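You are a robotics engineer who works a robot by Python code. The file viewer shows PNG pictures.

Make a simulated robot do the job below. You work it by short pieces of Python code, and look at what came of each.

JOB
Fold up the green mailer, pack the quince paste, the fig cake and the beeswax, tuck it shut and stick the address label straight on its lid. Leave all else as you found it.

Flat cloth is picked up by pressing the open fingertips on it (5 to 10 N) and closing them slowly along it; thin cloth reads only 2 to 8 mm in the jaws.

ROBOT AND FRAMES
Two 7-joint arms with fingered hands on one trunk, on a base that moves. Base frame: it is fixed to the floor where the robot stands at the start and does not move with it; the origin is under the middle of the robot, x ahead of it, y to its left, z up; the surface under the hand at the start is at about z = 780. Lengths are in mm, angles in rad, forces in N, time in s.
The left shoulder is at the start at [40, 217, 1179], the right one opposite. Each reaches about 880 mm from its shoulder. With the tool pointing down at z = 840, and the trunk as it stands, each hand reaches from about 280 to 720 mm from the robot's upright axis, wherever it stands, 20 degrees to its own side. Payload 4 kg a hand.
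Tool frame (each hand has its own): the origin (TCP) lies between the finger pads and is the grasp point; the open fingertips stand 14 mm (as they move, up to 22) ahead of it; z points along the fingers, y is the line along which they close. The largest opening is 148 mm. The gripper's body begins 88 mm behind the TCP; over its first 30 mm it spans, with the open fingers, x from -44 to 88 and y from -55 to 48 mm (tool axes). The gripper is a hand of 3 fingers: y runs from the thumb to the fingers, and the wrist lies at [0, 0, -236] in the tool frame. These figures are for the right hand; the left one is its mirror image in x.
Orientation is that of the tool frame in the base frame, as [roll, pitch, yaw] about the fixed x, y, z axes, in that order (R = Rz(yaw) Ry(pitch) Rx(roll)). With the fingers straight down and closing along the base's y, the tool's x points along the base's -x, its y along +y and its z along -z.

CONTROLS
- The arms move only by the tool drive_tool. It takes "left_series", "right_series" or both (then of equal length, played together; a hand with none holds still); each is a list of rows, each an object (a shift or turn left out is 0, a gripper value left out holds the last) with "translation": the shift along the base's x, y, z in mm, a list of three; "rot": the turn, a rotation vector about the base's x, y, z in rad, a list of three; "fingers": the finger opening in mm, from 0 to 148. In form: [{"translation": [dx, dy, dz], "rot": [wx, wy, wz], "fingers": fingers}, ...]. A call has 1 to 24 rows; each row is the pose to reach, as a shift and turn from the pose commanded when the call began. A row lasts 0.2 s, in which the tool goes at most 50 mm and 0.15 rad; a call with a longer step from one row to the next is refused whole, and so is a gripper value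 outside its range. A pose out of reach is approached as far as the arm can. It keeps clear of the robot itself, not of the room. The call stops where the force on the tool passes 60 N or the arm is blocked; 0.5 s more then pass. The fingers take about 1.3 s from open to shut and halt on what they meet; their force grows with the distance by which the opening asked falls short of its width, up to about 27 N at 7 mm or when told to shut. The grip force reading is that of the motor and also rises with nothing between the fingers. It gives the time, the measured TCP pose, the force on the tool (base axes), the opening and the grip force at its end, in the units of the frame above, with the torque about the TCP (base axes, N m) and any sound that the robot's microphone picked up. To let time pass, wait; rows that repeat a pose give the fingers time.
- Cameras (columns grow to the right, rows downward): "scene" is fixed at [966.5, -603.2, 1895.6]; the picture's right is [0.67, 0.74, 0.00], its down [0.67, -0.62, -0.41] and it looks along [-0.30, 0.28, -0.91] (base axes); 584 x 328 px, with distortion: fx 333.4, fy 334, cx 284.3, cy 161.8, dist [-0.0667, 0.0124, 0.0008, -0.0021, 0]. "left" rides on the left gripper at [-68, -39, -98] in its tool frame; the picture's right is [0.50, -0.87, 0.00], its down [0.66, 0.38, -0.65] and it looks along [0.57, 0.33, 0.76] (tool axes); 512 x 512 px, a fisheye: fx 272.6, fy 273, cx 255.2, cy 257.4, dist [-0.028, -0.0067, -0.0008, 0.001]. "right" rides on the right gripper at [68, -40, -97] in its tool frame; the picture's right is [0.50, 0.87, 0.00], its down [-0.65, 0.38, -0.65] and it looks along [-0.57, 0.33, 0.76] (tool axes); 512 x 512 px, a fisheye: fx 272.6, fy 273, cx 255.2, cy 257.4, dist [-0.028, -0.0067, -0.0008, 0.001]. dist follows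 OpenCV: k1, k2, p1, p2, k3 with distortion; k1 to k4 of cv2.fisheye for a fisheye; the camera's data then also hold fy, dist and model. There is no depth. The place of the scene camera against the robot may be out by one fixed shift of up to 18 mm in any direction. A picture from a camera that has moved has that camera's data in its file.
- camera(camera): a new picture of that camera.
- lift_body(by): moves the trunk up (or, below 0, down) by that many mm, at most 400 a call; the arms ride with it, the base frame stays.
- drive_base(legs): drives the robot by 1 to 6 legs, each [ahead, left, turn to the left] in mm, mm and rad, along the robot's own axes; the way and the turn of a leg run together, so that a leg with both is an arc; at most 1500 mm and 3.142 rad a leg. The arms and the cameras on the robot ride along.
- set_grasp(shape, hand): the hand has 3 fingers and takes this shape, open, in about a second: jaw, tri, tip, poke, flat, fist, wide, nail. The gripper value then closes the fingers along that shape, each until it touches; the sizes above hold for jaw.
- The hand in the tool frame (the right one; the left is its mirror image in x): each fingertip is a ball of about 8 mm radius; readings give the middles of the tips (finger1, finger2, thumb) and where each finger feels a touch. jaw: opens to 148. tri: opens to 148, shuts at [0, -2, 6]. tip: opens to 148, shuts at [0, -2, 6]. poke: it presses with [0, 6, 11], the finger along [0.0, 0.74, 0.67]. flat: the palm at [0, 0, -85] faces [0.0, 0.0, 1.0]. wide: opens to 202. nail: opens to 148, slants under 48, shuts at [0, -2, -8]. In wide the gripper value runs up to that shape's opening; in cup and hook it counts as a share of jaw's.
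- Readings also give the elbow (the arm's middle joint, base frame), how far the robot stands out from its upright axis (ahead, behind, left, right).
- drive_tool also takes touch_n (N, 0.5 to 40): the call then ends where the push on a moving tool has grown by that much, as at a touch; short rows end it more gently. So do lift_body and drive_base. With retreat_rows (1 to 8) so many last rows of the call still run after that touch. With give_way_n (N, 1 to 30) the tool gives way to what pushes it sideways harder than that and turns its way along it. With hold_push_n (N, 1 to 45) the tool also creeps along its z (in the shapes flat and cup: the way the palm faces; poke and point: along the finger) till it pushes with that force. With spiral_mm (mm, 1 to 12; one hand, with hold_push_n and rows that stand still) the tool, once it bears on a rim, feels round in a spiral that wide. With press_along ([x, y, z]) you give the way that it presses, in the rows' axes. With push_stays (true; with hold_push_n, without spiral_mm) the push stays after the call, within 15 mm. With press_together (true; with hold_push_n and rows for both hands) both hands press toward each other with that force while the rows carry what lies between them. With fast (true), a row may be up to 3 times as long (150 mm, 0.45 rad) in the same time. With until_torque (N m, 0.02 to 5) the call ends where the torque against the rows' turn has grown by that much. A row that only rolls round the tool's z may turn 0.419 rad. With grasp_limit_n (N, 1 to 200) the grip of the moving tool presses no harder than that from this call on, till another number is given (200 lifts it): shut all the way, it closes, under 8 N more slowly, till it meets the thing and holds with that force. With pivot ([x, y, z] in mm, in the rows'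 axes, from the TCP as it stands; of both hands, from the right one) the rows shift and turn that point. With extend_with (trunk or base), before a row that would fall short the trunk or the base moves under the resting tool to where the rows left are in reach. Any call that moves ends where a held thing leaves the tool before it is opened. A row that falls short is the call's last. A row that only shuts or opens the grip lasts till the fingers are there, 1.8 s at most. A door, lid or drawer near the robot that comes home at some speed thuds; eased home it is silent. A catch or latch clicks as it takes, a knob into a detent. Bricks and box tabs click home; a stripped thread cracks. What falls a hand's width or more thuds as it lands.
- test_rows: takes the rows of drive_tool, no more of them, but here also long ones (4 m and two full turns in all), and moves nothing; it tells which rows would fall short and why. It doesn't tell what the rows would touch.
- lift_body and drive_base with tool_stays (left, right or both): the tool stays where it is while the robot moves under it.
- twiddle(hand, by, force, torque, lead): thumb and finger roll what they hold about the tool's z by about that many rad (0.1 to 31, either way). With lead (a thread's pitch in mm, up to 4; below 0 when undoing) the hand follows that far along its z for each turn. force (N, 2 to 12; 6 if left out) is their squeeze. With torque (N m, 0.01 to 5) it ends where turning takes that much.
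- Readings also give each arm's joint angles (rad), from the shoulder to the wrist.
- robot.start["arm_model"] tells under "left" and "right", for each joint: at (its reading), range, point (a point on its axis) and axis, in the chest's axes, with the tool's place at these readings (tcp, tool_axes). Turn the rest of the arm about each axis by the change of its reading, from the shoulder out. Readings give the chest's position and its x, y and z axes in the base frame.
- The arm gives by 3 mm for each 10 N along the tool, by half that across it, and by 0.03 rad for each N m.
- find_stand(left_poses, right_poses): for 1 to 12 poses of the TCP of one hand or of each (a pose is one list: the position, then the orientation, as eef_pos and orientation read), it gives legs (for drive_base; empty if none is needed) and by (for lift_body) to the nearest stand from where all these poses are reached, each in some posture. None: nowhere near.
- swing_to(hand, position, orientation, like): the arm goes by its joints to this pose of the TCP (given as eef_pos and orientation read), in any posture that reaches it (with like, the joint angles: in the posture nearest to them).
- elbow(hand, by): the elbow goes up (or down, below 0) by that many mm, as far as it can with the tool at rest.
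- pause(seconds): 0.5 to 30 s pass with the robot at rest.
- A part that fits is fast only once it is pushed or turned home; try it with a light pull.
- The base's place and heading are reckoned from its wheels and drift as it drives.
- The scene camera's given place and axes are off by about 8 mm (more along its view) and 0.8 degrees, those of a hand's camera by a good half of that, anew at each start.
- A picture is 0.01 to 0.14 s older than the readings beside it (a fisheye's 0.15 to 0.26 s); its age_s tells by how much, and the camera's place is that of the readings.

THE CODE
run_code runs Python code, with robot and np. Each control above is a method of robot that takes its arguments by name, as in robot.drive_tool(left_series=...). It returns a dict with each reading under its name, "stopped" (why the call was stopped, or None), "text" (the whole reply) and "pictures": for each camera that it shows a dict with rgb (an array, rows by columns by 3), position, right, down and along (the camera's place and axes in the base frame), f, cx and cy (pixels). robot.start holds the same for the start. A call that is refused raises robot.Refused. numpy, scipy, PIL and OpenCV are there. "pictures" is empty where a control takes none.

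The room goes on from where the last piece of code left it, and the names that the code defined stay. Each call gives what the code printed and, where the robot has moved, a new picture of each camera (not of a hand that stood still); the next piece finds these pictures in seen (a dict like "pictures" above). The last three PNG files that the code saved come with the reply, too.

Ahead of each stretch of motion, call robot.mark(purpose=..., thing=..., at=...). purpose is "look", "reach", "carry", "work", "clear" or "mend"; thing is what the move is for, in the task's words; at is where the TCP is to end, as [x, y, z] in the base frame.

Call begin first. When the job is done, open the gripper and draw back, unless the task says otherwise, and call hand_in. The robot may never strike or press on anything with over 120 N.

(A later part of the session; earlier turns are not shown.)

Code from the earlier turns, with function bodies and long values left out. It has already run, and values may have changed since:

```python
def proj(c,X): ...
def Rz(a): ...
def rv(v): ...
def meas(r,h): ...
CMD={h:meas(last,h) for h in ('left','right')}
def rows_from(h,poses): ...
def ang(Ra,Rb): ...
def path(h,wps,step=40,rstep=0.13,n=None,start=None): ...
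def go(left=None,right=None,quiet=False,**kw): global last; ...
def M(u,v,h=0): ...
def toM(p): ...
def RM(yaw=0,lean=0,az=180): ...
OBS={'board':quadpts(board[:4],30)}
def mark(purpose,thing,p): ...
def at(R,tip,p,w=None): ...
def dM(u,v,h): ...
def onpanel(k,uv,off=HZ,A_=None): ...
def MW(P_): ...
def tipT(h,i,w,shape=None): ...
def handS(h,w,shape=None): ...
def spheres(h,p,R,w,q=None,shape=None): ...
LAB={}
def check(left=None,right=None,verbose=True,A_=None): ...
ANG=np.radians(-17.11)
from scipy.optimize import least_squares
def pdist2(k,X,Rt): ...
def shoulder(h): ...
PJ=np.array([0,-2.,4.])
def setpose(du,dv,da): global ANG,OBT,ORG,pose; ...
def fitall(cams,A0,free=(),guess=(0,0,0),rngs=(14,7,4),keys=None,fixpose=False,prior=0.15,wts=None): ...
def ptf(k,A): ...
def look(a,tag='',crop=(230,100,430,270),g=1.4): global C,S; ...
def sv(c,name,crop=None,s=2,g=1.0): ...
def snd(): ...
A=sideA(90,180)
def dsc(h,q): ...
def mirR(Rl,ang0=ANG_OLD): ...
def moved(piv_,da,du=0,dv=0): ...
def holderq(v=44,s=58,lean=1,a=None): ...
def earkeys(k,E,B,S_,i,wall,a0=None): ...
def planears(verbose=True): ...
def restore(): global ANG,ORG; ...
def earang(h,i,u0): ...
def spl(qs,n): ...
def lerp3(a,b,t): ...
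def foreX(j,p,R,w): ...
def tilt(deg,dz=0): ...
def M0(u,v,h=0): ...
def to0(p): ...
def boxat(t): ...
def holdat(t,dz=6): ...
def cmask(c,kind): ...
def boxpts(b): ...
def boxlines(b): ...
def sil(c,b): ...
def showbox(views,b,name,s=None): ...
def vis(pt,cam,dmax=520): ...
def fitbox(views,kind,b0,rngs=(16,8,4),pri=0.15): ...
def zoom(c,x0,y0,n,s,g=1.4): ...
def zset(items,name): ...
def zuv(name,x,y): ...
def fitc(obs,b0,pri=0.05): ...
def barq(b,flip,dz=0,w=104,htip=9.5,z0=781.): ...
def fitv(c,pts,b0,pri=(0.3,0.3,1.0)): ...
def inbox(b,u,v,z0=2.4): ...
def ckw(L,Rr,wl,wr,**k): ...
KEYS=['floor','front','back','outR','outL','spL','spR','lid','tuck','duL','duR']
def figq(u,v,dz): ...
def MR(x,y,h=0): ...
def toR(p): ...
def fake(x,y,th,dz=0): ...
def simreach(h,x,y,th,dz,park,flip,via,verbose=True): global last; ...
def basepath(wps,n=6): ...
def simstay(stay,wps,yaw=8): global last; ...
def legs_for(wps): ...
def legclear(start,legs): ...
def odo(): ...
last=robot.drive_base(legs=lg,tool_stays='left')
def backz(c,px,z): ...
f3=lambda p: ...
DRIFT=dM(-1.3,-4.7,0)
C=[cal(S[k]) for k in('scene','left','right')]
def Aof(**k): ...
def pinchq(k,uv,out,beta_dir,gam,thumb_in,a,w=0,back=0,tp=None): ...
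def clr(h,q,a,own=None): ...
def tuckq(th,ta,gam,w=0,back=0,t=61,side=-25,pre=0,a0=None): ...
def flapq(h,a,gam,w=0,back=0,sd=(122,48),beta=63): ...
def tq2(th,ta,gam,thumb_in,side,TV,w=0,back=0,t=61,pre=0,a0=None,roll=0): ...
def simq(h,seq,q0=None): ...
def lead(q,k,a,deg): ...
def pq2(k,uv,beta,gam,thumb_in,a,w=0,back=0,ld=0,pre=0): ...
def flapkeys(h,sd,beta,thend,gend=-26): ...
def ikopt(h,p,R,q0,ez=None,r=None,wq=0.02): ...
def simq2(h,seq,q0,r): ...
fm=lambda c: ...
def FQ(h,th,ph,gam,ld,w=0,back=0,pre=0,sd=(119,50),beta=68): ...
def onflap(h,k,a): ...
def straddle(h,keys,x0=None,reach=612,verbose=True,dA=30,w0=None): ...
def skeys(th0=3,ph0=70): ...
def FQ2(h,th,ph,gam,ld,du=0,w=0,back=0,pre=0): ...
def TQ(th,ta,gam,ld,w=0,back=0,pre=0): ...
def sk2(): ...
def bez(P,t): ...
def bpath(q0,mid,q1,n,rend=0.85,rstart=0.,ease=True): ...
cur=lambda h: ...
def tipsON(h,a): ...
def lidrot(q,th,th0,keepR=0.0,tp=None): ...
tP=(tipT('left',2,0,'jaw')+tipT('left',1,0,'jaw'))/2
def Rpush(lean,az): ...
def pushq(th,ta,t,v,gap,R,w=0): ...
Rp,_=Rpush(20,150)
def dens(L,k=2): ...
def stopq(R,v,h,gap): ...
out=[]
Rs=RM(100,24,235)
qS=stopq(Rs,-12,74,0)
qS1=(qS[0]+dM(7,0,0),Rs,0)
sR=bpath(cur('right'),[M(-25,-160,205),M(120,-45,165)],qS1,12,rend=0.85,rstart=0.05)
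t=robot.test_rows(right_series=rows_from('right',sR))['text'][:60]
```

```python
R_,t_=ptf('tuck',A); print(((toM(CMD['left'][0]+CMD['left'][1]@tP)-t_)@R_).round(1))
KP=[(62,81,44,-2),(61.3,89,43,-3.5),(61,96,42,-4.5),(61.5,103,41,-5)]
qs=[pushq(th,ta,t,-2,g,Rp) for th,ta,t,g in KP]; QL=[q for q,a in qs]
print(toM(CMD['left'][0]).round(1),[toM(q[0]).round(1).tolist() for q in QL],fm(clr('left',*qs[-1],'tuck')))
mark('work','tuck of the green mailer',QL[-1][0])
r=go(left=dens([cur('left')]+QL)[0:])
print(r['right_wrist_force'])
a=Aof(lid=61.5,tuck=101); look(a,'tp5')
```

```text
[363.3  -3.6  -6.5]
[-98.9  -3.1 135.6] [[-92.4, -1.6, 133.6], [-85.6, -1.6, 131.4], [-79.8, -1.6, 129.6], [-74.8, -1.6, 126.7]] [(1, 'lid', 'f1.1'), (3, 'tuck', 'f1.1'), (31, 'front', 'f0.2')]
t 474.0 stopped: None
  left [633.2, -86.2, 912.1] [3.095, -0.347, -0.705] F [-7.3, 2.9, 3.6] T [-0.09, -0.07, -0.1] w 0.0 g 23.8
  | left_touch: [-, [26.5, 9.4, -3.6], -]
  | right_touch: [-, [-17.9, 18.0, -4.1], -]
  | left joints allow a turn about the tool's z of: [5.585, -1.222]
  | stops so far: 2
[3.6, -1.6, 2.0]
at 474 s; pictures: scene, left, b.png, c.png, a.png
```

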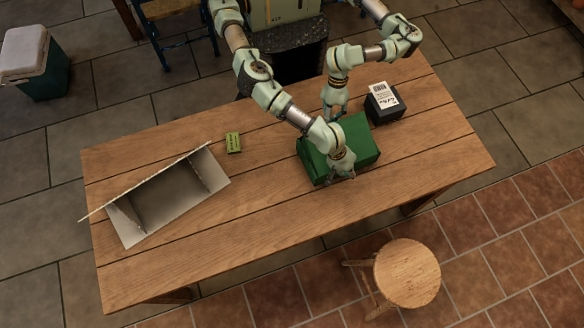

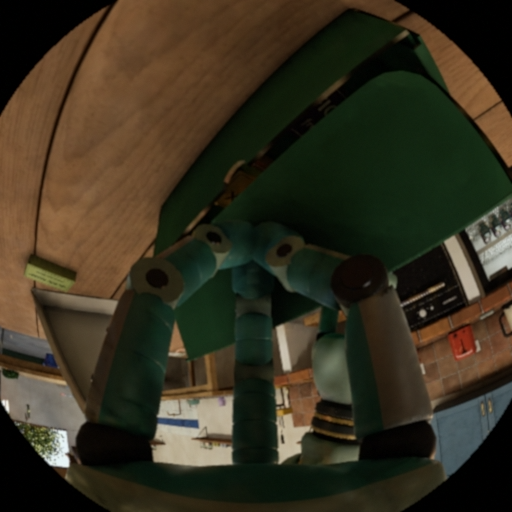

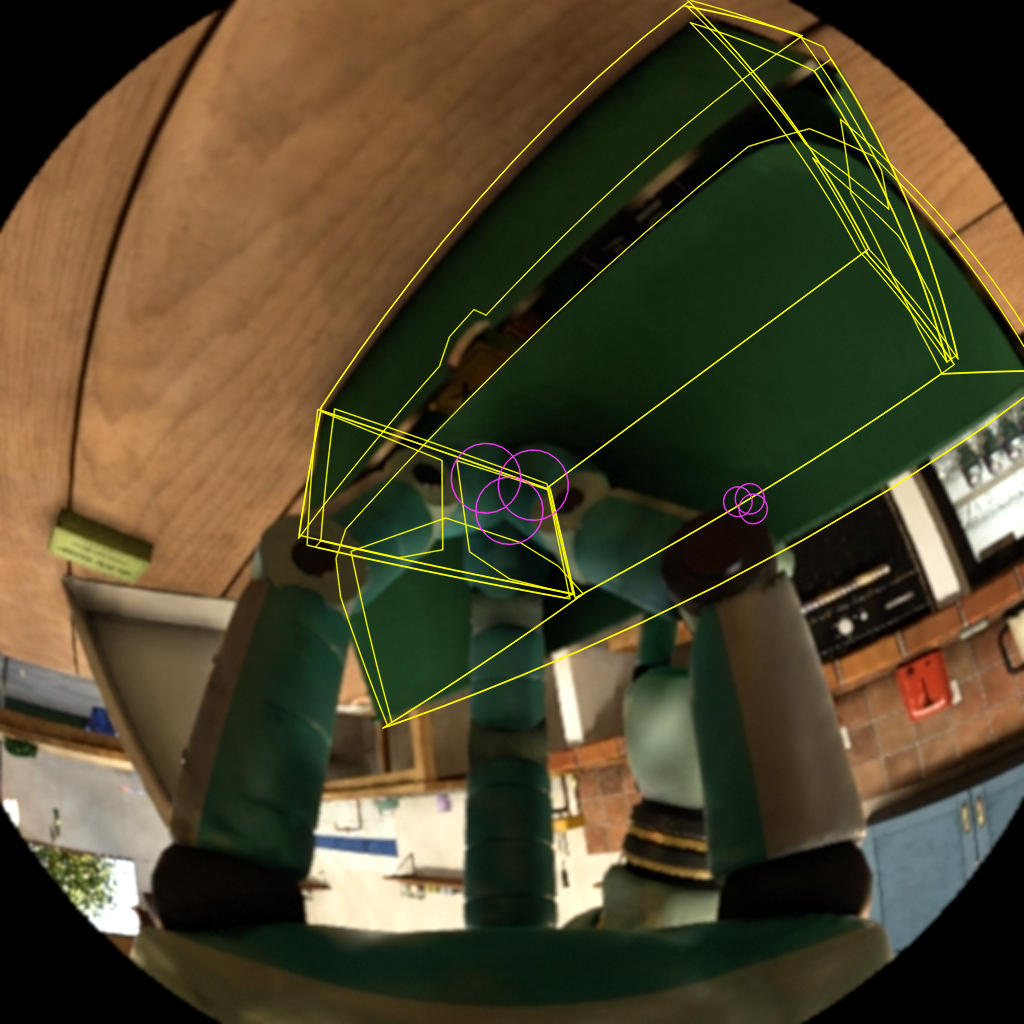

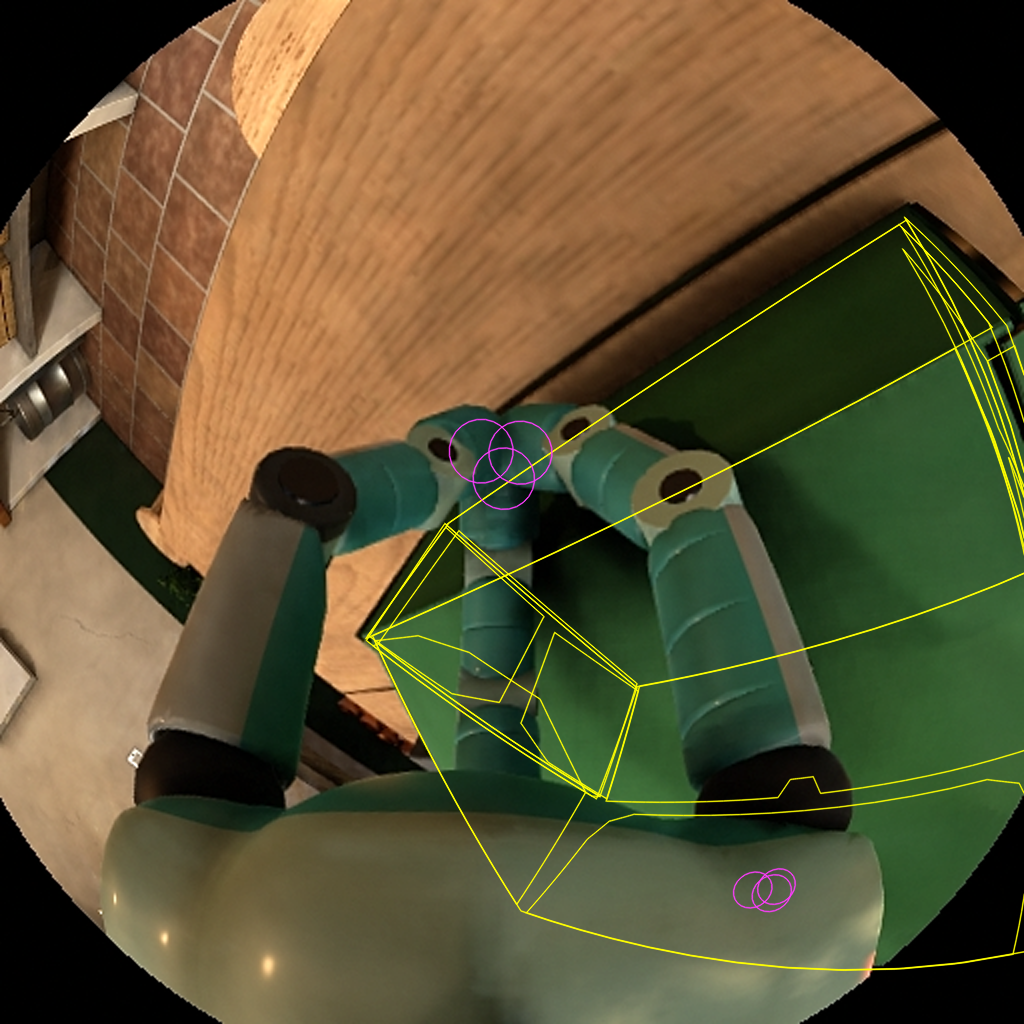

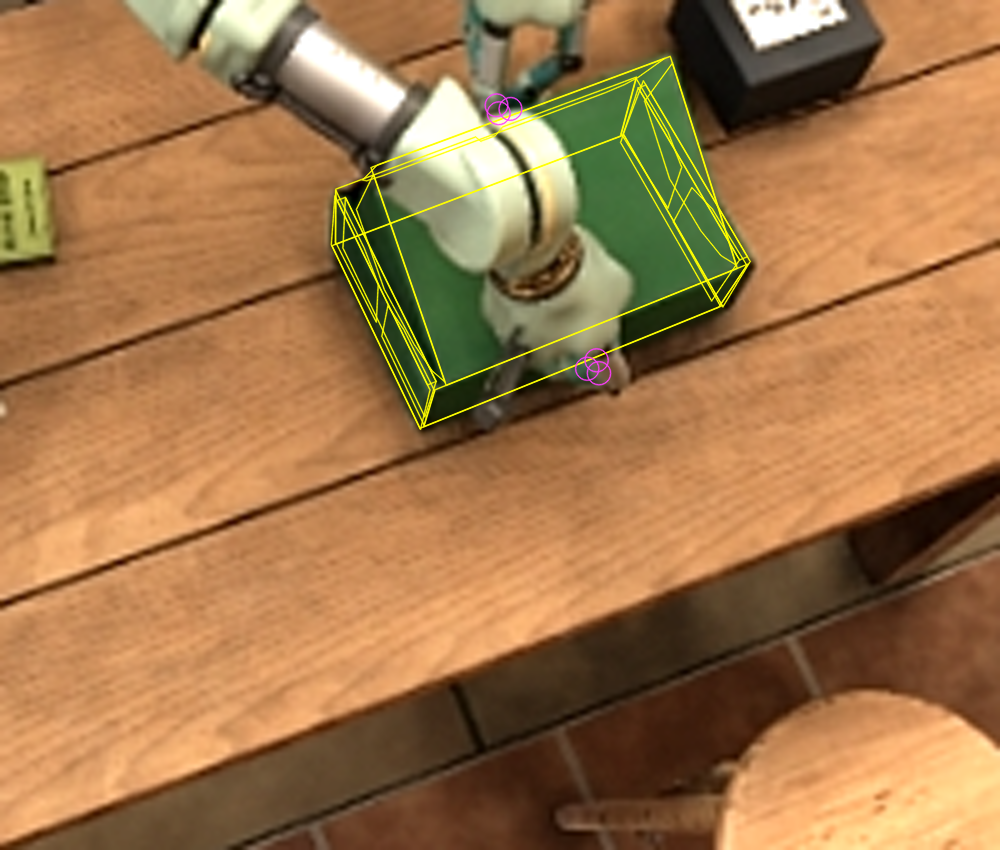

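```python
x=fitall(C[1:],a,free=('lid','tuck'),keys=KEYS,guess=(2,0,0),rngs=(6,4,3),prior=0.1)
sv(C[1],'tp5l.png',crop=(150,0,512,260),s=3.5,g=3)
print(last['left_fingertips'],(toM(meas(last,'left')[0])-toM(CMD['left'][0])).round(1),(toM(meas(last,'right')[0])).round(1))
```

```text
shift [ 5.37 -2.28 -0.75] {'lid': 62.9, 'tuck': 99.0} med 0.44 {'l:floor': 38, 'l:front': 41, 'l:back': 1, 'l:outR': 5, 'l:outL': 16, 'l:spL': 8, 'l:tuck': 32, 'l:duL': 6, 'l:duR': 2, 'r:floor': 15, 'r:back': 7, 'r:outR': 10, 'r:outL': 5, 'r:spL': 2, 'r:lid': 13, 'r:duL': 8}
[[-5.6, 3.1, 6.2], [4.7, 2.9, 5.0], [0.4, -5.9, 4.4]] [-3.8  2.   4.4] [105.8 -12.7  76. ]
at 474 s; pictures: tp5l.png
```

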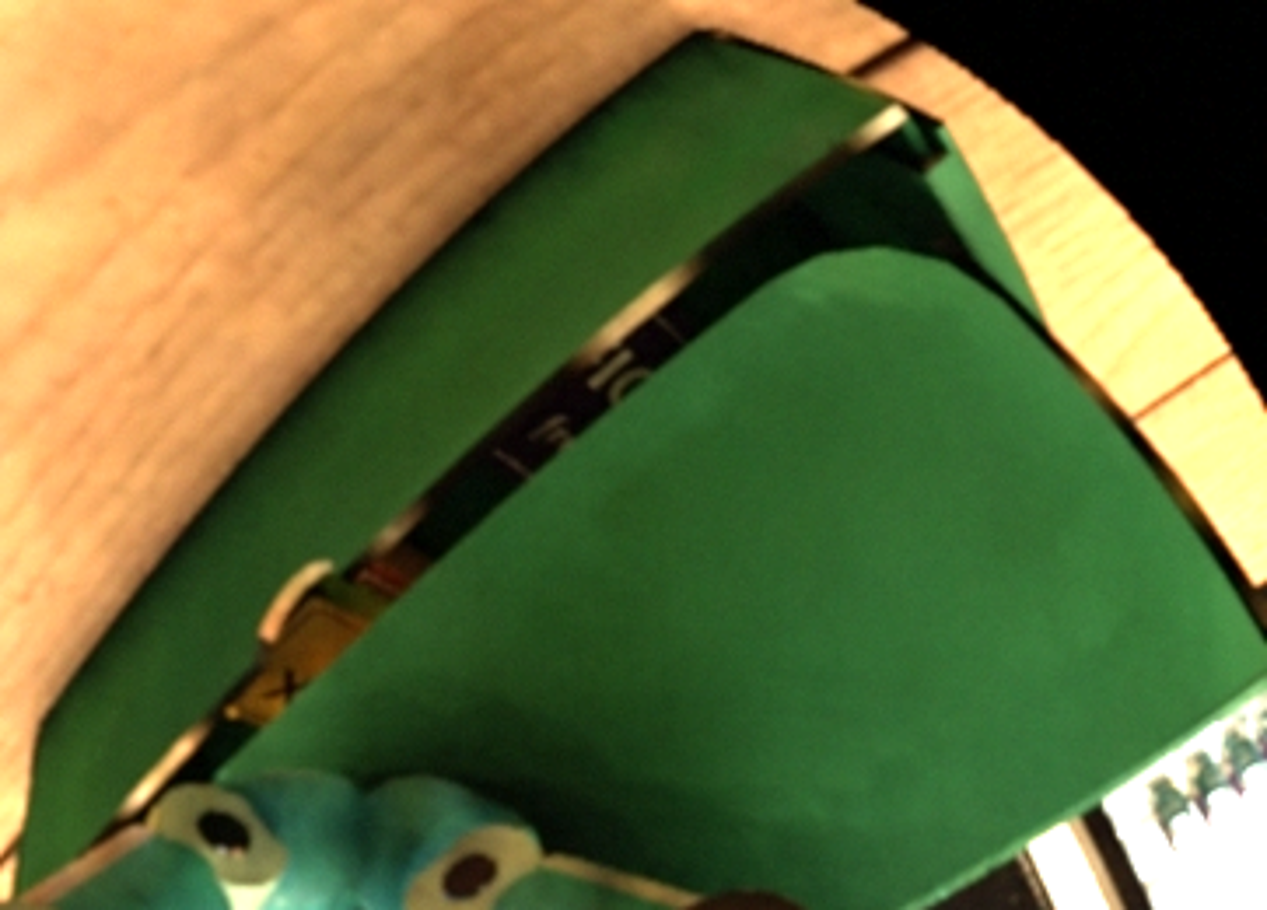

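```python
cl=C[1]; px=lambda P:(np.array(P,float)+0.5)/3.5-0.5+[150,0]
ED=[('front',[(-158.5,-123),(-158.5,123)],2.4,[(905,120),(692,280),(602,354),(422,520),(207,742)]),
    ('front',[(-80,-123),(-80,123)],0,[(700,35),(500,190),(270,430),(45,720)]),
    ('tuck',[(391,-90),(391,90)],0,[(810,260),(680,355),(530,475),(370,622),(220,775)]),
    ('tuck',[(317,-110),(317,110)],0,[(1265,680),(1100,800),(900,905)]),
    ('tuck',[(317,110),(371,110)],0,[(1045,335),(1135,425),(1200,515)]),
    ('front',[(-80,123),(-158.5,123)],0,[(720,38),(880,95)])]
def edres(y,c=cl,ED=ED):
    a=Aof(front=y[3],back=y[4],lid=y[5],tuck=y[6]); o=[]
    for k,uv,off,P in ED:
        L=np.linspace(uv[0],uv[1],200); U=proj(c,MW(onpanel(k,L,off,a)@Rz(np.radians(y[2])).T+[y[0],y[1],0]))
        for p in px(P):
            j=min(np.linalg.norm(U-p,axis=1).argmin(),198); t=U[j+1]-U[j]; t/=np.linalg.norm(t); o.append(t[0]*(p-U[j])[1]-t[1]*(p-U[j])[0])
    return np.r_[o,(y-y0)*[0.2,0.2,0.5,0.3,0.5,0.05,0.05]]
y0=np.array([3,0,0,85.5,89,62,99.]); s=least_squares(edres,y0,diff_step=1e-3,x_scale=1); y=s.x; print(y.round(1),np.abs(s.fun[:-7]).mean().round(2))
a=Aof(front=y[3],back=y[4],lid=y[5],tuck=y[6]); wt=onpanel('front',(-158.5,0),2.4,a); print(onpanel('tuck',(391,0),0,a).round(1),wt.round(1))
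for dl in np.arange(0,12,0.25):
    p=onpanel('tuck',(391,0),0,Aof(front=y[3],back=y[4],lid=y[5]+dl,tuck=y[6]))
    if p[2]<wt[2]: print(dl,(p-wt).round(1)); break
```

```text
[  6.6  -1.2  -1.   85.5  91.   59.9 101.9] 0.87
[-82.    0.   86.8] [-85.    0.   79.6]
2.75 [ 2.8  0.  -0.5]
at 474 s; pictures: none, as the robot has not moved
```

```python
setpose(3,-1,-0.6); A.update(back=89.5,lid=61.8,tuck=101)
qL=cur('left'); rows=[]
for dth,du in((0.3,1.5),(1.2,3),(2.4,3),(3.8,3),(5.2,2.5),(6.6,1.5),(8,0),(9.2,-1.5),(10,-3)):
    q=lidrot(qL,dth,0,0,tP); rows.append((q[0]+dM(du,0,0),q[1],0))
print([toM(q[0]).round().tolist() for q in rows])
mark('work','tuck of the green mailer',rows[-1][0])
r=go(left=rows)
a=Aof(lid=71,tuck=97); look(a,'tp6'); sv(C[1],'tp6l.png',crop=(100,0,512,300),s=2.5,g=2.5)
```

```text
[[-76.0, -1.0, 126.0], [-76.0, -1.0, 124.0], [-76.0, -1.0, 120.0], [-77.0, -1.0, 116.0], [-78.0, -1.0, 113.0], [-80.0, -1.0, 109.0], [-82.0, -1.0, 105.0], [-84.0, -1.0, 102.0], [-86.0, -1.0, 99.0]]
t 476.2 stopped: None
  left [626.0, -84.9, 883.4] [3.094, -0.351, -0.705] F [-5.5, 2.0, 3.1] T [-0.09, -0.16, -0.09] w 0.0 g 24.6
  | left_touch: [-, [25.3, 8.8, -5.5], -]
  | right_touch: [[25.2, 22.3, -18.1], [-17.9, 17.7, -3.9], -]
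  | left joints allow a turn about the tool's z of: [5.76, -1.047]
  | stops so far: 2
at 476 s; pictures: scene, left, c.png, a.png, tp6l.png
```

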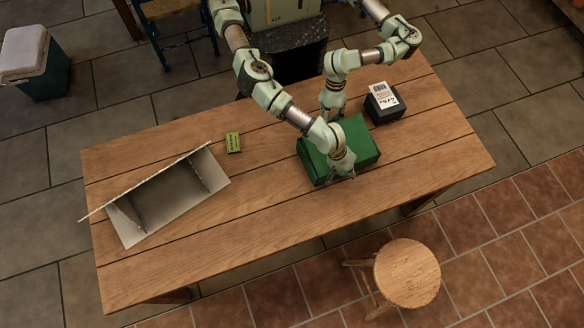

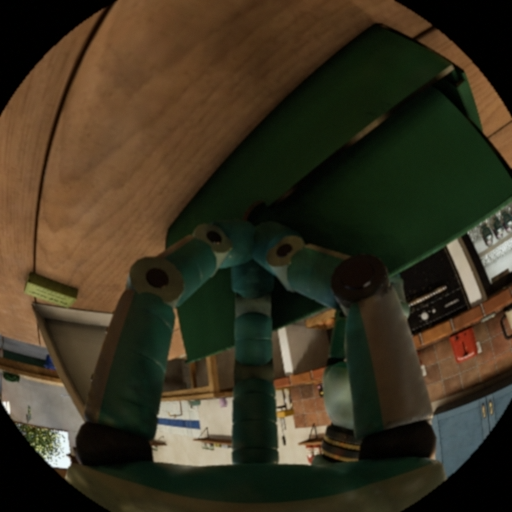

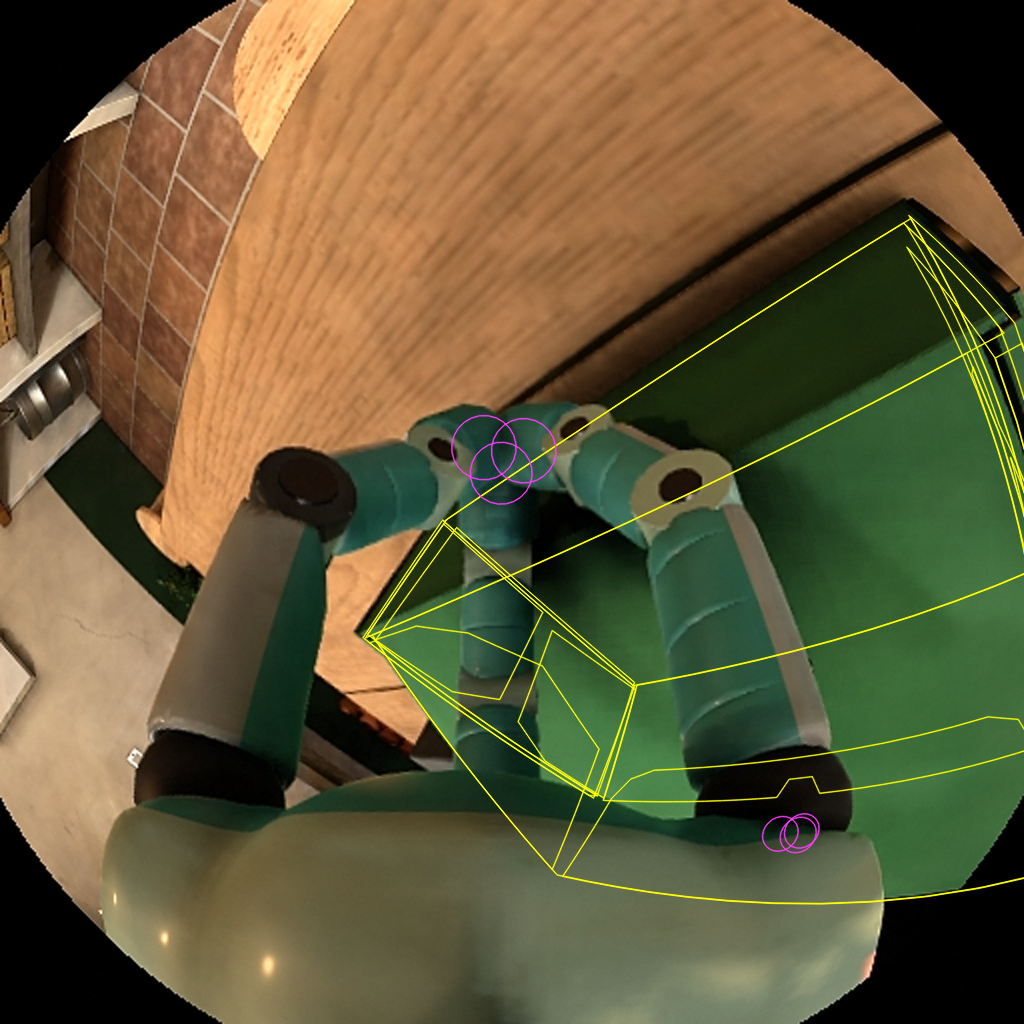

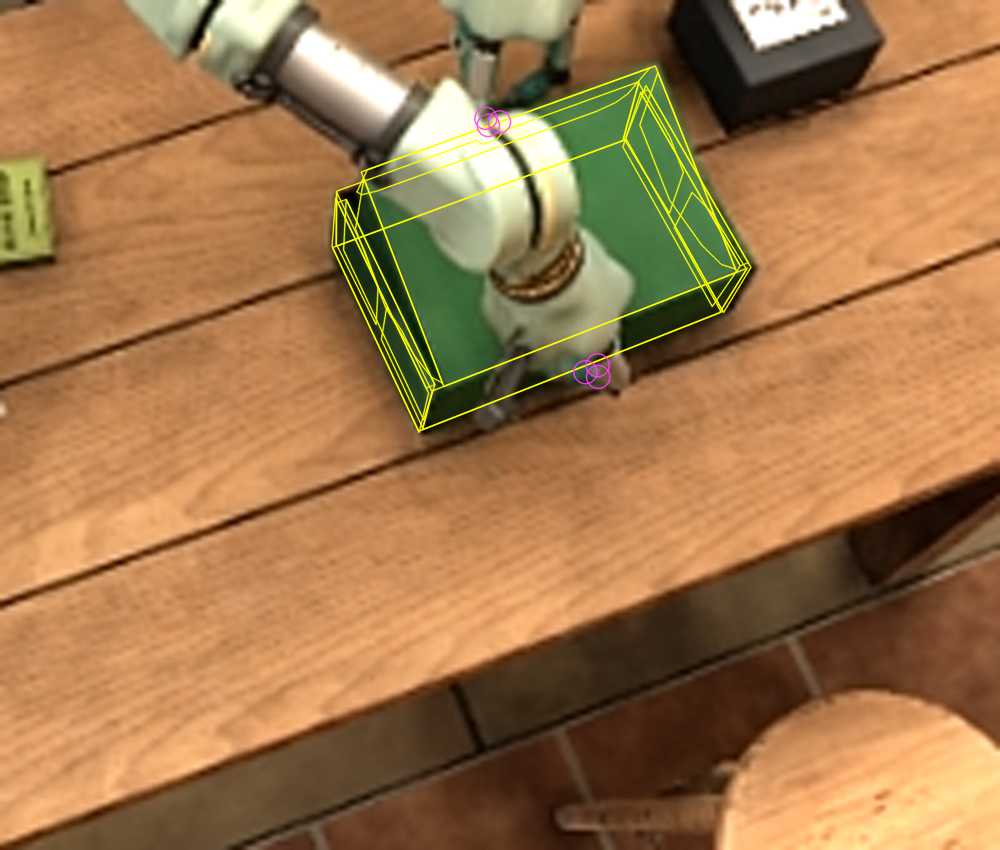

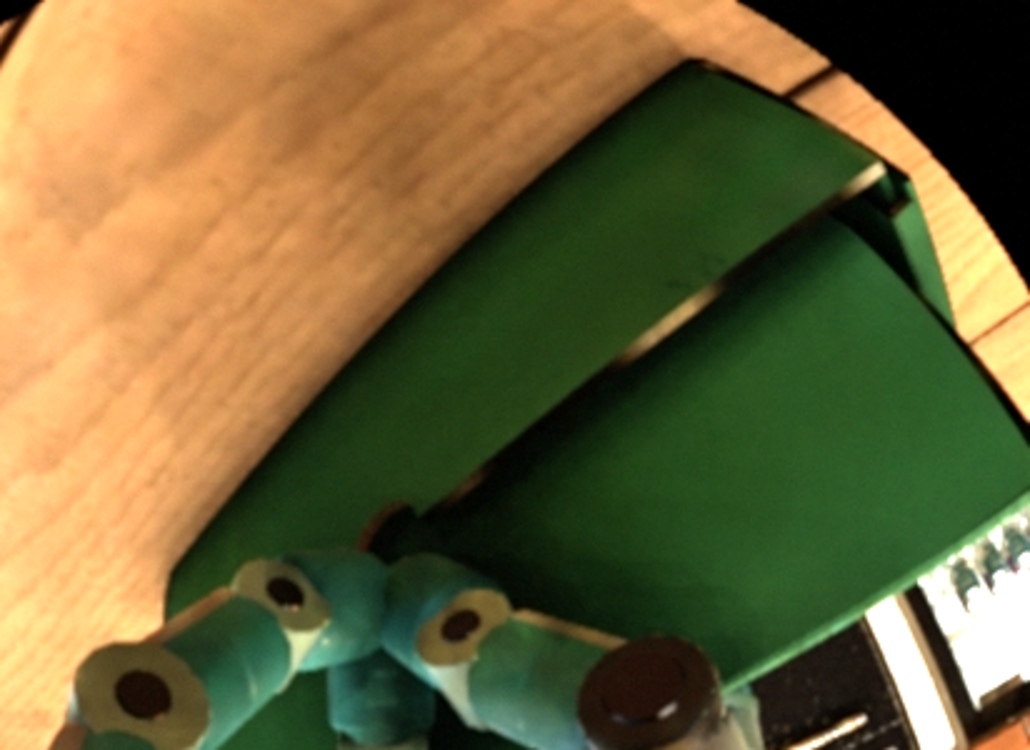

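```python
x=fitall(C[1:],a,free=('lid',),keys=KEYS,guess=(2,0,0),rngs=(6,4,3),prior=0.1)
A.update(lid=71.5,tuck=96); a=dict(A)
print(toM(OBS['disp']).min(0).round(),toM(OBS['disp']).max(0).round(), [toM(np.array(p)+DRIFT).round().tolist() for p in LAB] if np.ndim(LAB)==2 and np.shape(LAB)[1]==3 else LAB)
qL1=(M(-185,130,165),RM(105,30,115),0)
sL=bpath(cur('left'),[M(-118,0,108),M(-150,50,150)],qL1,12,rend=1.0,rstart=0.15)
Rr=RM(96,20,245); tR=sum(tipT('right',i,0,'jaw') for i in range(3))/3
def lidq(th,gap,s_=128,v=-15): return at(Rr,tR,MW(onpanel('lid',(159.5+s_,v),-10.5-gap,Aof(lid=th))),0)
qR1=lidq(71.5,12)
sR=[cur('right')]*2+bpath(cur('right'),[M(112,-14,125),M(10,-15,175)],qR1,10,rend=1.0,rstart=0.1)
print([fm(clr('left',q,a))[0][0] for q in sL],[fm(clr('right',q,a))[0][0] for q in sR]); check(sL,sR)
t=robot.test_rows(left_series=rows_from('left',sL),right_series=rows_from('right',sR))['text'][:200]; print(t[:80])
```

```text
shift [4.26 1.19 0.37] {'lid': 71.3} med 0.57 {'l:floor': 34, 'l:front': 30, 'l:back': 1, 'l:outR': 4, 'l:outL': 14, 'l:spL': 7, 'l:tuck': 22, 'l:duL': 2, 'l:duR': 7, 'r:floor': 18, 'r:back': 12, 'r:outR': 2, 'r:outL': 12, 'r:spL': 3, 'r:lid': 10, 'r:duL': 8}
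[-193.  198.   29.] [-50. 320.  78.] {'lab FL': array([741.06, 194.41, 858.71]), 'lab NL': array([633.75, 237.1 , 859.19]), 'lab NR': array([605.61, 164.82, 857.81]), 'd NL': array([673.66, 243.46, 854.21]), 'd NR': array([630.17, 134.09, 855.33]), 'fig a': array([773.82, 374.9 , 797.64]), 'fig b': array([676.62, 386.52, 798.51])}
[5, 16, 28, 39, 49, 59, 68, 76, 84, 91, 98, 103] [-1, -1, 10, 16, 25, 31, 32, 31, 27, 22, 16, 11]
12 rows {'l -ik': (-0.3, 1), 'l table': (88, 0, 'f0.2'), 'r -ik': (-0.2, 9), 'r table': (60, 0, 'f0.2'), 'hands': (104, 0, 'palm', 'fore'), 'l disp': (105, 11, 'f0.2')}
  left [ 1.42  0.96 -1.2   2.34 -2.06  1.55  1.22] elbow [-306.  498.  301.]
  right [ 1.92  0.32 -1.99  1.51 -1.47  1.12  0.61] elbow [-229. -309.  435.]
every row is in reach
left fingertips at the last pose, as now bent (base frame)
at 476 s; pictures: scene
```

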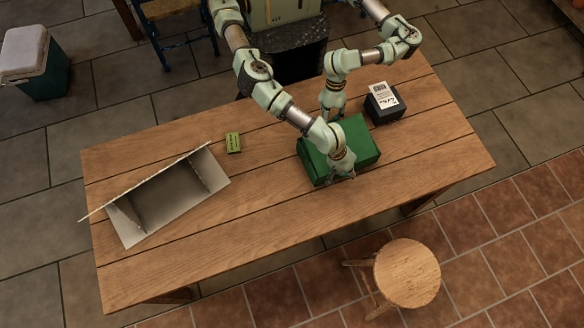

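```python
LNL=LAB['lab NL']+DRIFT; LFL=LAB['lab FL']+DRIFT; LNR=LAB['lab NR']+DRIFT
la=np.arctan2(*(LFL-LNL)[[1,0]]); print(np.degrees(la),np.degrees(ANG),toM(LNL).round(),toM(LNR).round())
def labq(P,Rl,beta,gam,w=0,back=0):
    """P pinch point, Rl label axes (x along, y left, z up); thumb on top"""
    b=np.radians(beta); e=Rl@np.array([-np.cos(b),np.sin(b),0]); n=Rl[:,2]; g=np.radians(gam); z=-(np.cos(g)*e+np.sin(g)*n); y=-(n-(n@z)*z); y/=np.linalg.norm(y)
    R=np.c_[np.cross(y,z),y,z]; q=at(R,PJ,P,w); return (q[0]-back*z,R,w)
ACL=Aof(lid=90.5,tuck=90,du=88)
Rl0=Rz(la); Pp=LNL+Rl0@[12,-14,0]; Pp[2]=858.5
for beta in(35,45,55,65,75):
    q1=labq(Pp,Rl0,beta,5,17); Rl1=Rz(ANG)@rv(np.array([0,1,0])*np.radians(22)); Pq=M(57.5,20.5,82)+Rl1@[-103,-14,0]
    q2=labq(Pq,Rl1,beta,0)
    s0=path('left',[qL1,labq(Pp,Rl0,beta,5,17,40),q1]); s1=path('left',[(q1[0]+[0,0,70],q1[1],0),(q2[0]+[0,0,30],q2[1],0),q2],start=q1)
    Q,E,m=simq('left',s0+s1); print(beta,E[:len(s0)].max().round(),E.max().round(),m.round(2),Q[len(s0)-1].round(2),Q[-1].round(2),fm(clr('left',q1,ACL))[:1],fm(clr('left',q2,ACL))[:1])
```

```text
-21.693700045435627 -19.718724918909718 [-191.  300.   78.] [-193.  223.   77.]
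35 206.0 206.0 [0.66 0.53 0.02 0.02 0.02 1.01 0.96] [ 2.31  2.01 -2.55  2.29 -2.32 -0.21  0.15] [ 1.68  0.54 -2.22  2.17  0.07 -1.15 -0.58] [(3, 'disp', 'f0.2')] [(14, 'lid', 'f0.0')]
45 50.0 50.0 [0.92 0.78 0.02 0.02 0.02 1.01 0.96] [ 1.63  1.49 -2.55  2.07 -1.87 -0.8   0.17] [ 1.7   0.6  -2.28  2.09 -0.3  -0.86 -0.46] [(3, 'disp', 'f1.2')] [(11, 'lid', 'f0.0')]
55 16.0 16.0 [1.54 0.83 1.19 0.02 0.11 1.01 0.96] [ 0.58  1.49 -1.35  1.93 -2.4  -0.79  0.69] [ 1.01  0.77 -1.32  1.97 -2.76  0.34  0.93] [(2, 'disp', 'f1.2')] [(7, 'lid', 'f0.0')]
65 0.0 0.0 [1.54 0.83 0.87 0.04 0.33 1.01 0.28] [ 0.97  1.44 -1.69  1.79  0.04  0.99 -2.7 ] [ 1.2   0.79 -1.59  1.82  0.3   0.08 -1.9 ] [(2, 'disp', 'f1.2')] [(3, 'lid', 'f0.0')]
75 0.0 0.0 [1.54 0.84 1.11 0.08 0.33 1.01 0.43] [ 0.7   1.36 -1.29  1.64 -0.31  1.21 -2.51] [ 1.1   0.74 -1.43  1.64 -0.34  0.46 -1.5 ] [(2, 'disp', 'f0.1')] [(0, 'lid', 'f0.0')]
at 476 s; pictures: none, as the robot has not moved
```

```python
setpose(3,0.8,0.25)
qL1=(M(-128,22,122),CMD['left'][1],0)
sL=bpath(cur('left'),[M(-112,0,104)],qL1,5)
qR1=lidq(71.5,12,s_=125,v=-20)
sR=[cur('right')]*2+bpath(cur('right'),[M(110,-14,125),M(10,-18,175)],qR1,10,rend=1.0,rstart=0.1)
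check(sL,sR); check(sL[-1:],[lidq(th,0,125,-20) for th in(72,80,90)])
mark('reach','lid of the green mailer',qR1[0])
r=go(sL,sR)
a=dict(A); look(a,'cl0'); x=fitall(C,a,free=('lid','back','front'),keys=KEYS,rngs=(6,4,3),prior=0.1)
```

```text
12 rows {'l -ik': (-0.2, 1), 'l table': (87, 0, 'f0.2'), 'r -ik': (-0.3, 2), 'r table': (60, 0, 'f0.2'), 'hands': (39, 11, 'f1.0', 'f1.0')}
  left [ 1.46  0.42 -1.37  2.06 -2.55  1.97  2.19] elbow [-202.  336.  292.]
  right [ 1.92  0.32 -1.99  1.49 -1.46  1.13  0.58] elbow [-233. -309.  433.]
3 rows {'l -ik': (-0.0, 0), 'l table': (107, 0, 'f0.2'), 'r -ik': (-0.0, 0), 'r table': (83, 2, 'f0.2'), 'hands': (18, 2, 'f1.0', 'f1.0')}
  left [ 1.46  0.42 -1.37  2.06 -2.55  1.97  2.19] elbow [-202.  336.  292.]
  right [ 1.85  0.33 -2.04  1.57 -1.53  1.01  0.7 ] elbow [-228. -314.  410.]
t 479.8 stopped: None
  left [598.8, -51.1, 904.9] [3.097, -0.347, -0.701] F [-0.4, -0.5, -0.4] T [0.0, -0.01, 0.01] w 0.0 g 24.4
  right [676.7, -127.8, 929.7] [-2.957, 0.296, -1.783] F [0.6, -0.7, 0.2] T [-0.02, 0.0, -0.01] w 0.2 g 19.6
  | left joints allow a turn about the tool's z of: [5.934, -1.047]
  | right joints allow a turn about the tool's z of: [2.443, -3.491]
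  | stops so far: 2
shift [-2.19  0.42  0.61] {'lid': 69.4, 'back': 89.8, 'front': 87.5} med 0.86 {'s:floor': 57, 's:front': 16, 's:back': 45, 's:outR': 33, 's:outL': 26, 's:spL': 16, 's:spR': 1, 's:lid': 34, 's:tuck': 7, 's:duL': 16, 's:duR': 2, 'l:floor': 8, 'l:front': 12, 'l:back': 1, 'l:outR': 1, 'l:outL': 18, 'l:spL': 17, 'l:spR': 1, 'l:tuck': 7, 'l:duR': 4, 'r:outL': 3, 'r:spL': 3, 'r:lid': 29, 'r:tuck': 12, 'r:duL': 7}
at 480 s; pictures: scene, right, left, b.png, c.png, a.png
```

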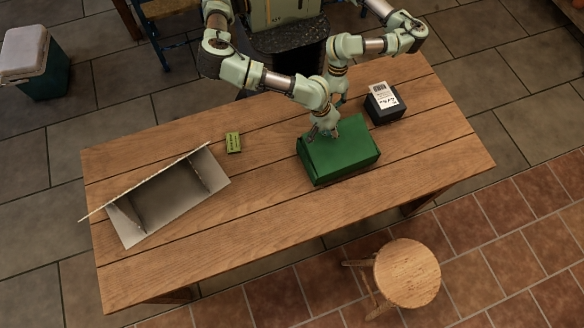

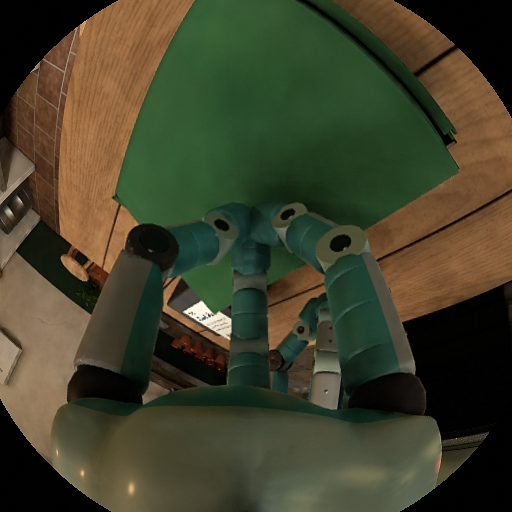

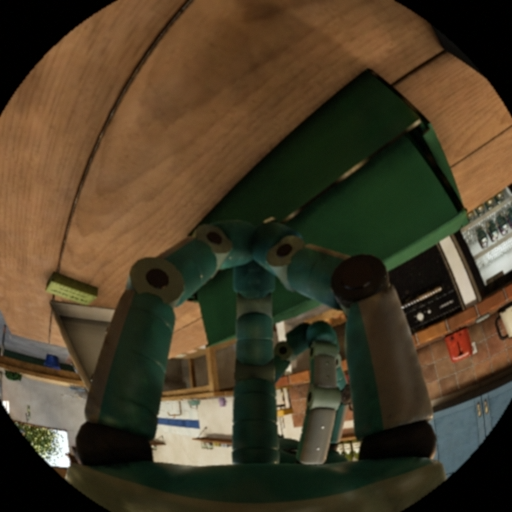

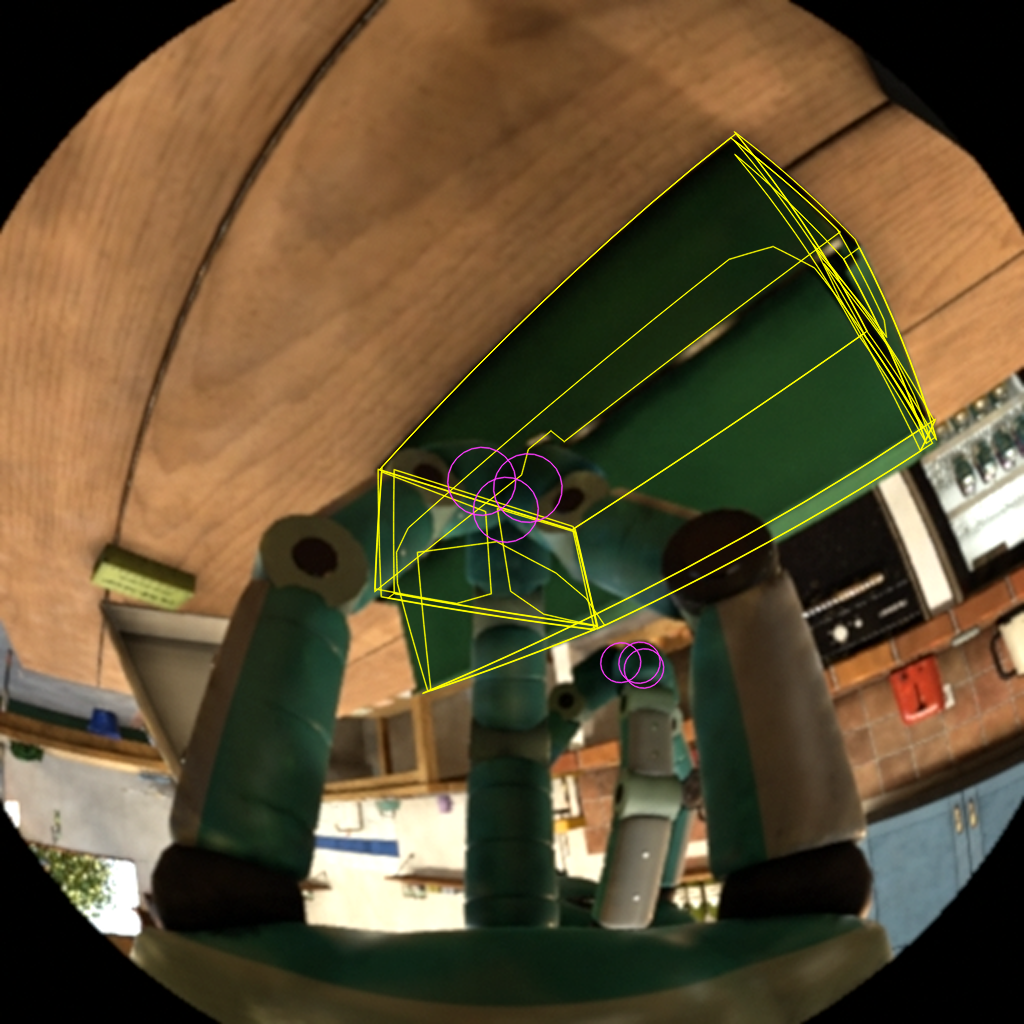

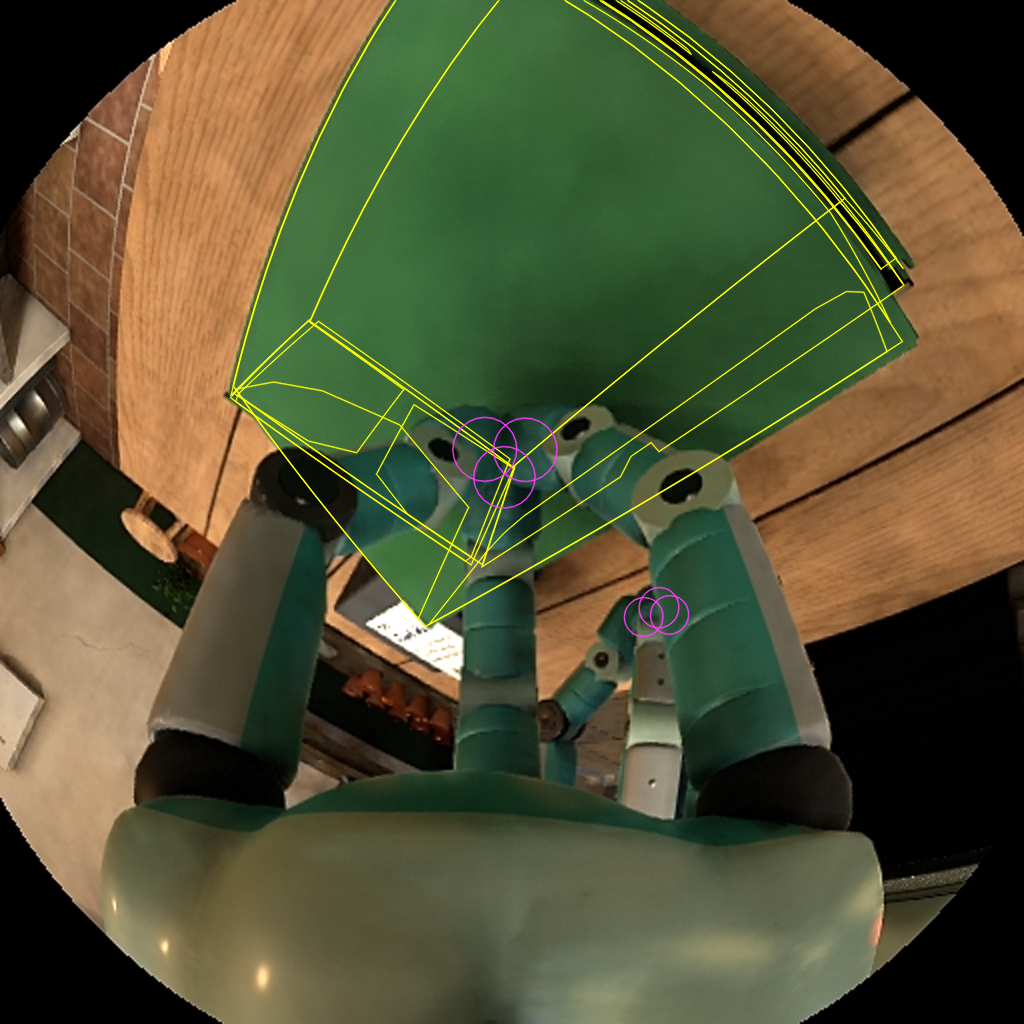

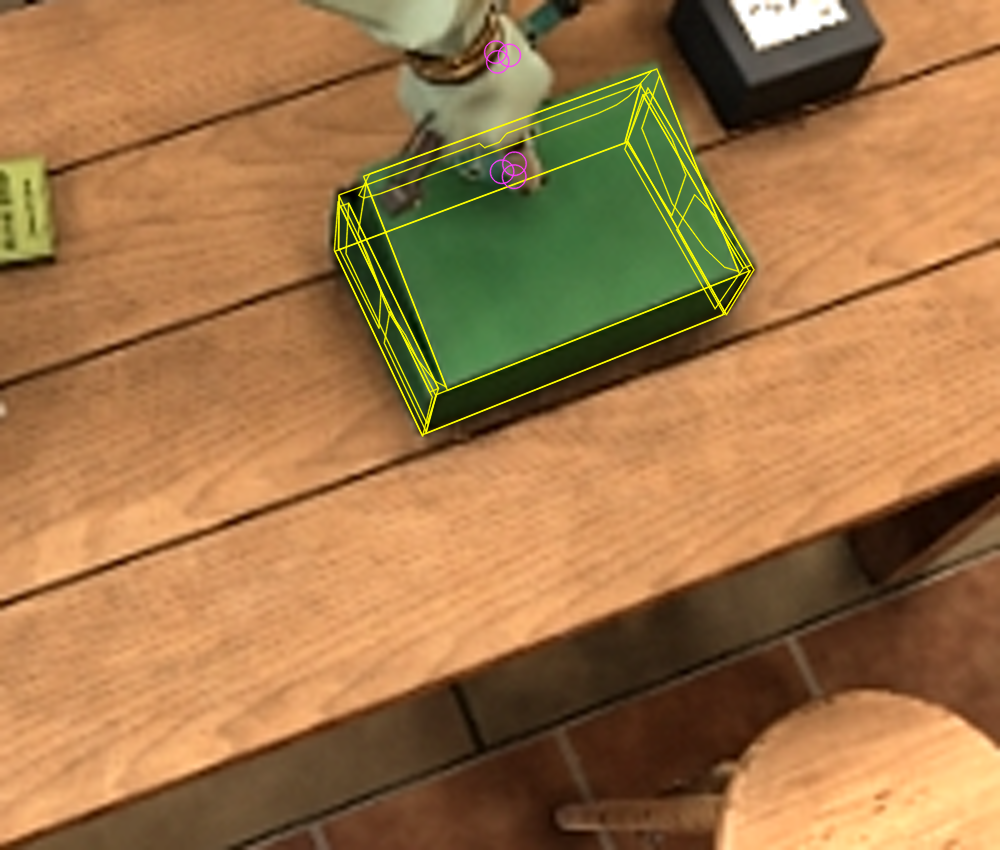

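```python
setpose(-1.5,0.3,0.4); A.update(back=89.5,front=86.5)
rows=[lidq(th,0,124,-28) for th in(69,72,75.5,79,82,85,87.5)]
check([cur('left')],rows+[lidq(93,0,124,-28)])
mark('work','lid of the green mailer',lidq(91,0,124,-28)[0])
r=go(right=rows)
r=go(right=[lidq(th,0,124,-28) for th in(89,90,91,92,93,94,95)],touch_n=6)
print(snd(),toM(r['right_eef_pos']).round(1))
a=Aof(lid=91,tuck=89); look(a,'cl1')
```

```text
8 rows {'l -ik': (-0.2, 0), 'l table': (107, 0, 'f0.2'), 'r -ik': (-0.2, 0), 'r table': (77, 7, 'f0.2'), 'hands': (20, 7, 'f1.0', 'f1.0')}
  left [ 1.46  0.43 -1.37  2.07 -2.55  1.97  2.19] elbow [-197.  337.  292.]
  right [ 1.84  0.35 -2.03  1.59 -1.56  1.01  0.71] elbow [-228. -321.  404.]
t 481.6 stopped: None
  right [662.1, -129.1, 885.8] [-2.955, 0.296, -1.783] F [0.3, 0.2, 1.9] T [0.05, 0.0, 0.01] w 0.2 g 19.7
  | right joints allow a turn about the tool's z of: [2.269, -3.665]
  | stops so far: 2
t 483.7 stopped: stopped in row 7 (right hand): the force on the tool changed by as much as was asked; the commanded pose now lies on the row's line, as far along as the tool got
  right [660.3, -128.7, 873.5] [-2.957, 0.296, -1.783] F [0.0, 0.1, 2.6] T [-0.02, -0.02, 0.03] w 0.2 g 19.8
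  | right joints allow a turn about the tool's z of: [2.269, -3.665]
  | stops so far: 2
  | stopped in row 7 (right hand): the force on the tool changed by as much as was asked; the commanded pose now lies on the row's line, as far along as the tool got
[] [-43.5 -30.9  92.5]
at 484 s; pictures: scene, right, b.png, c.png, a.png
```

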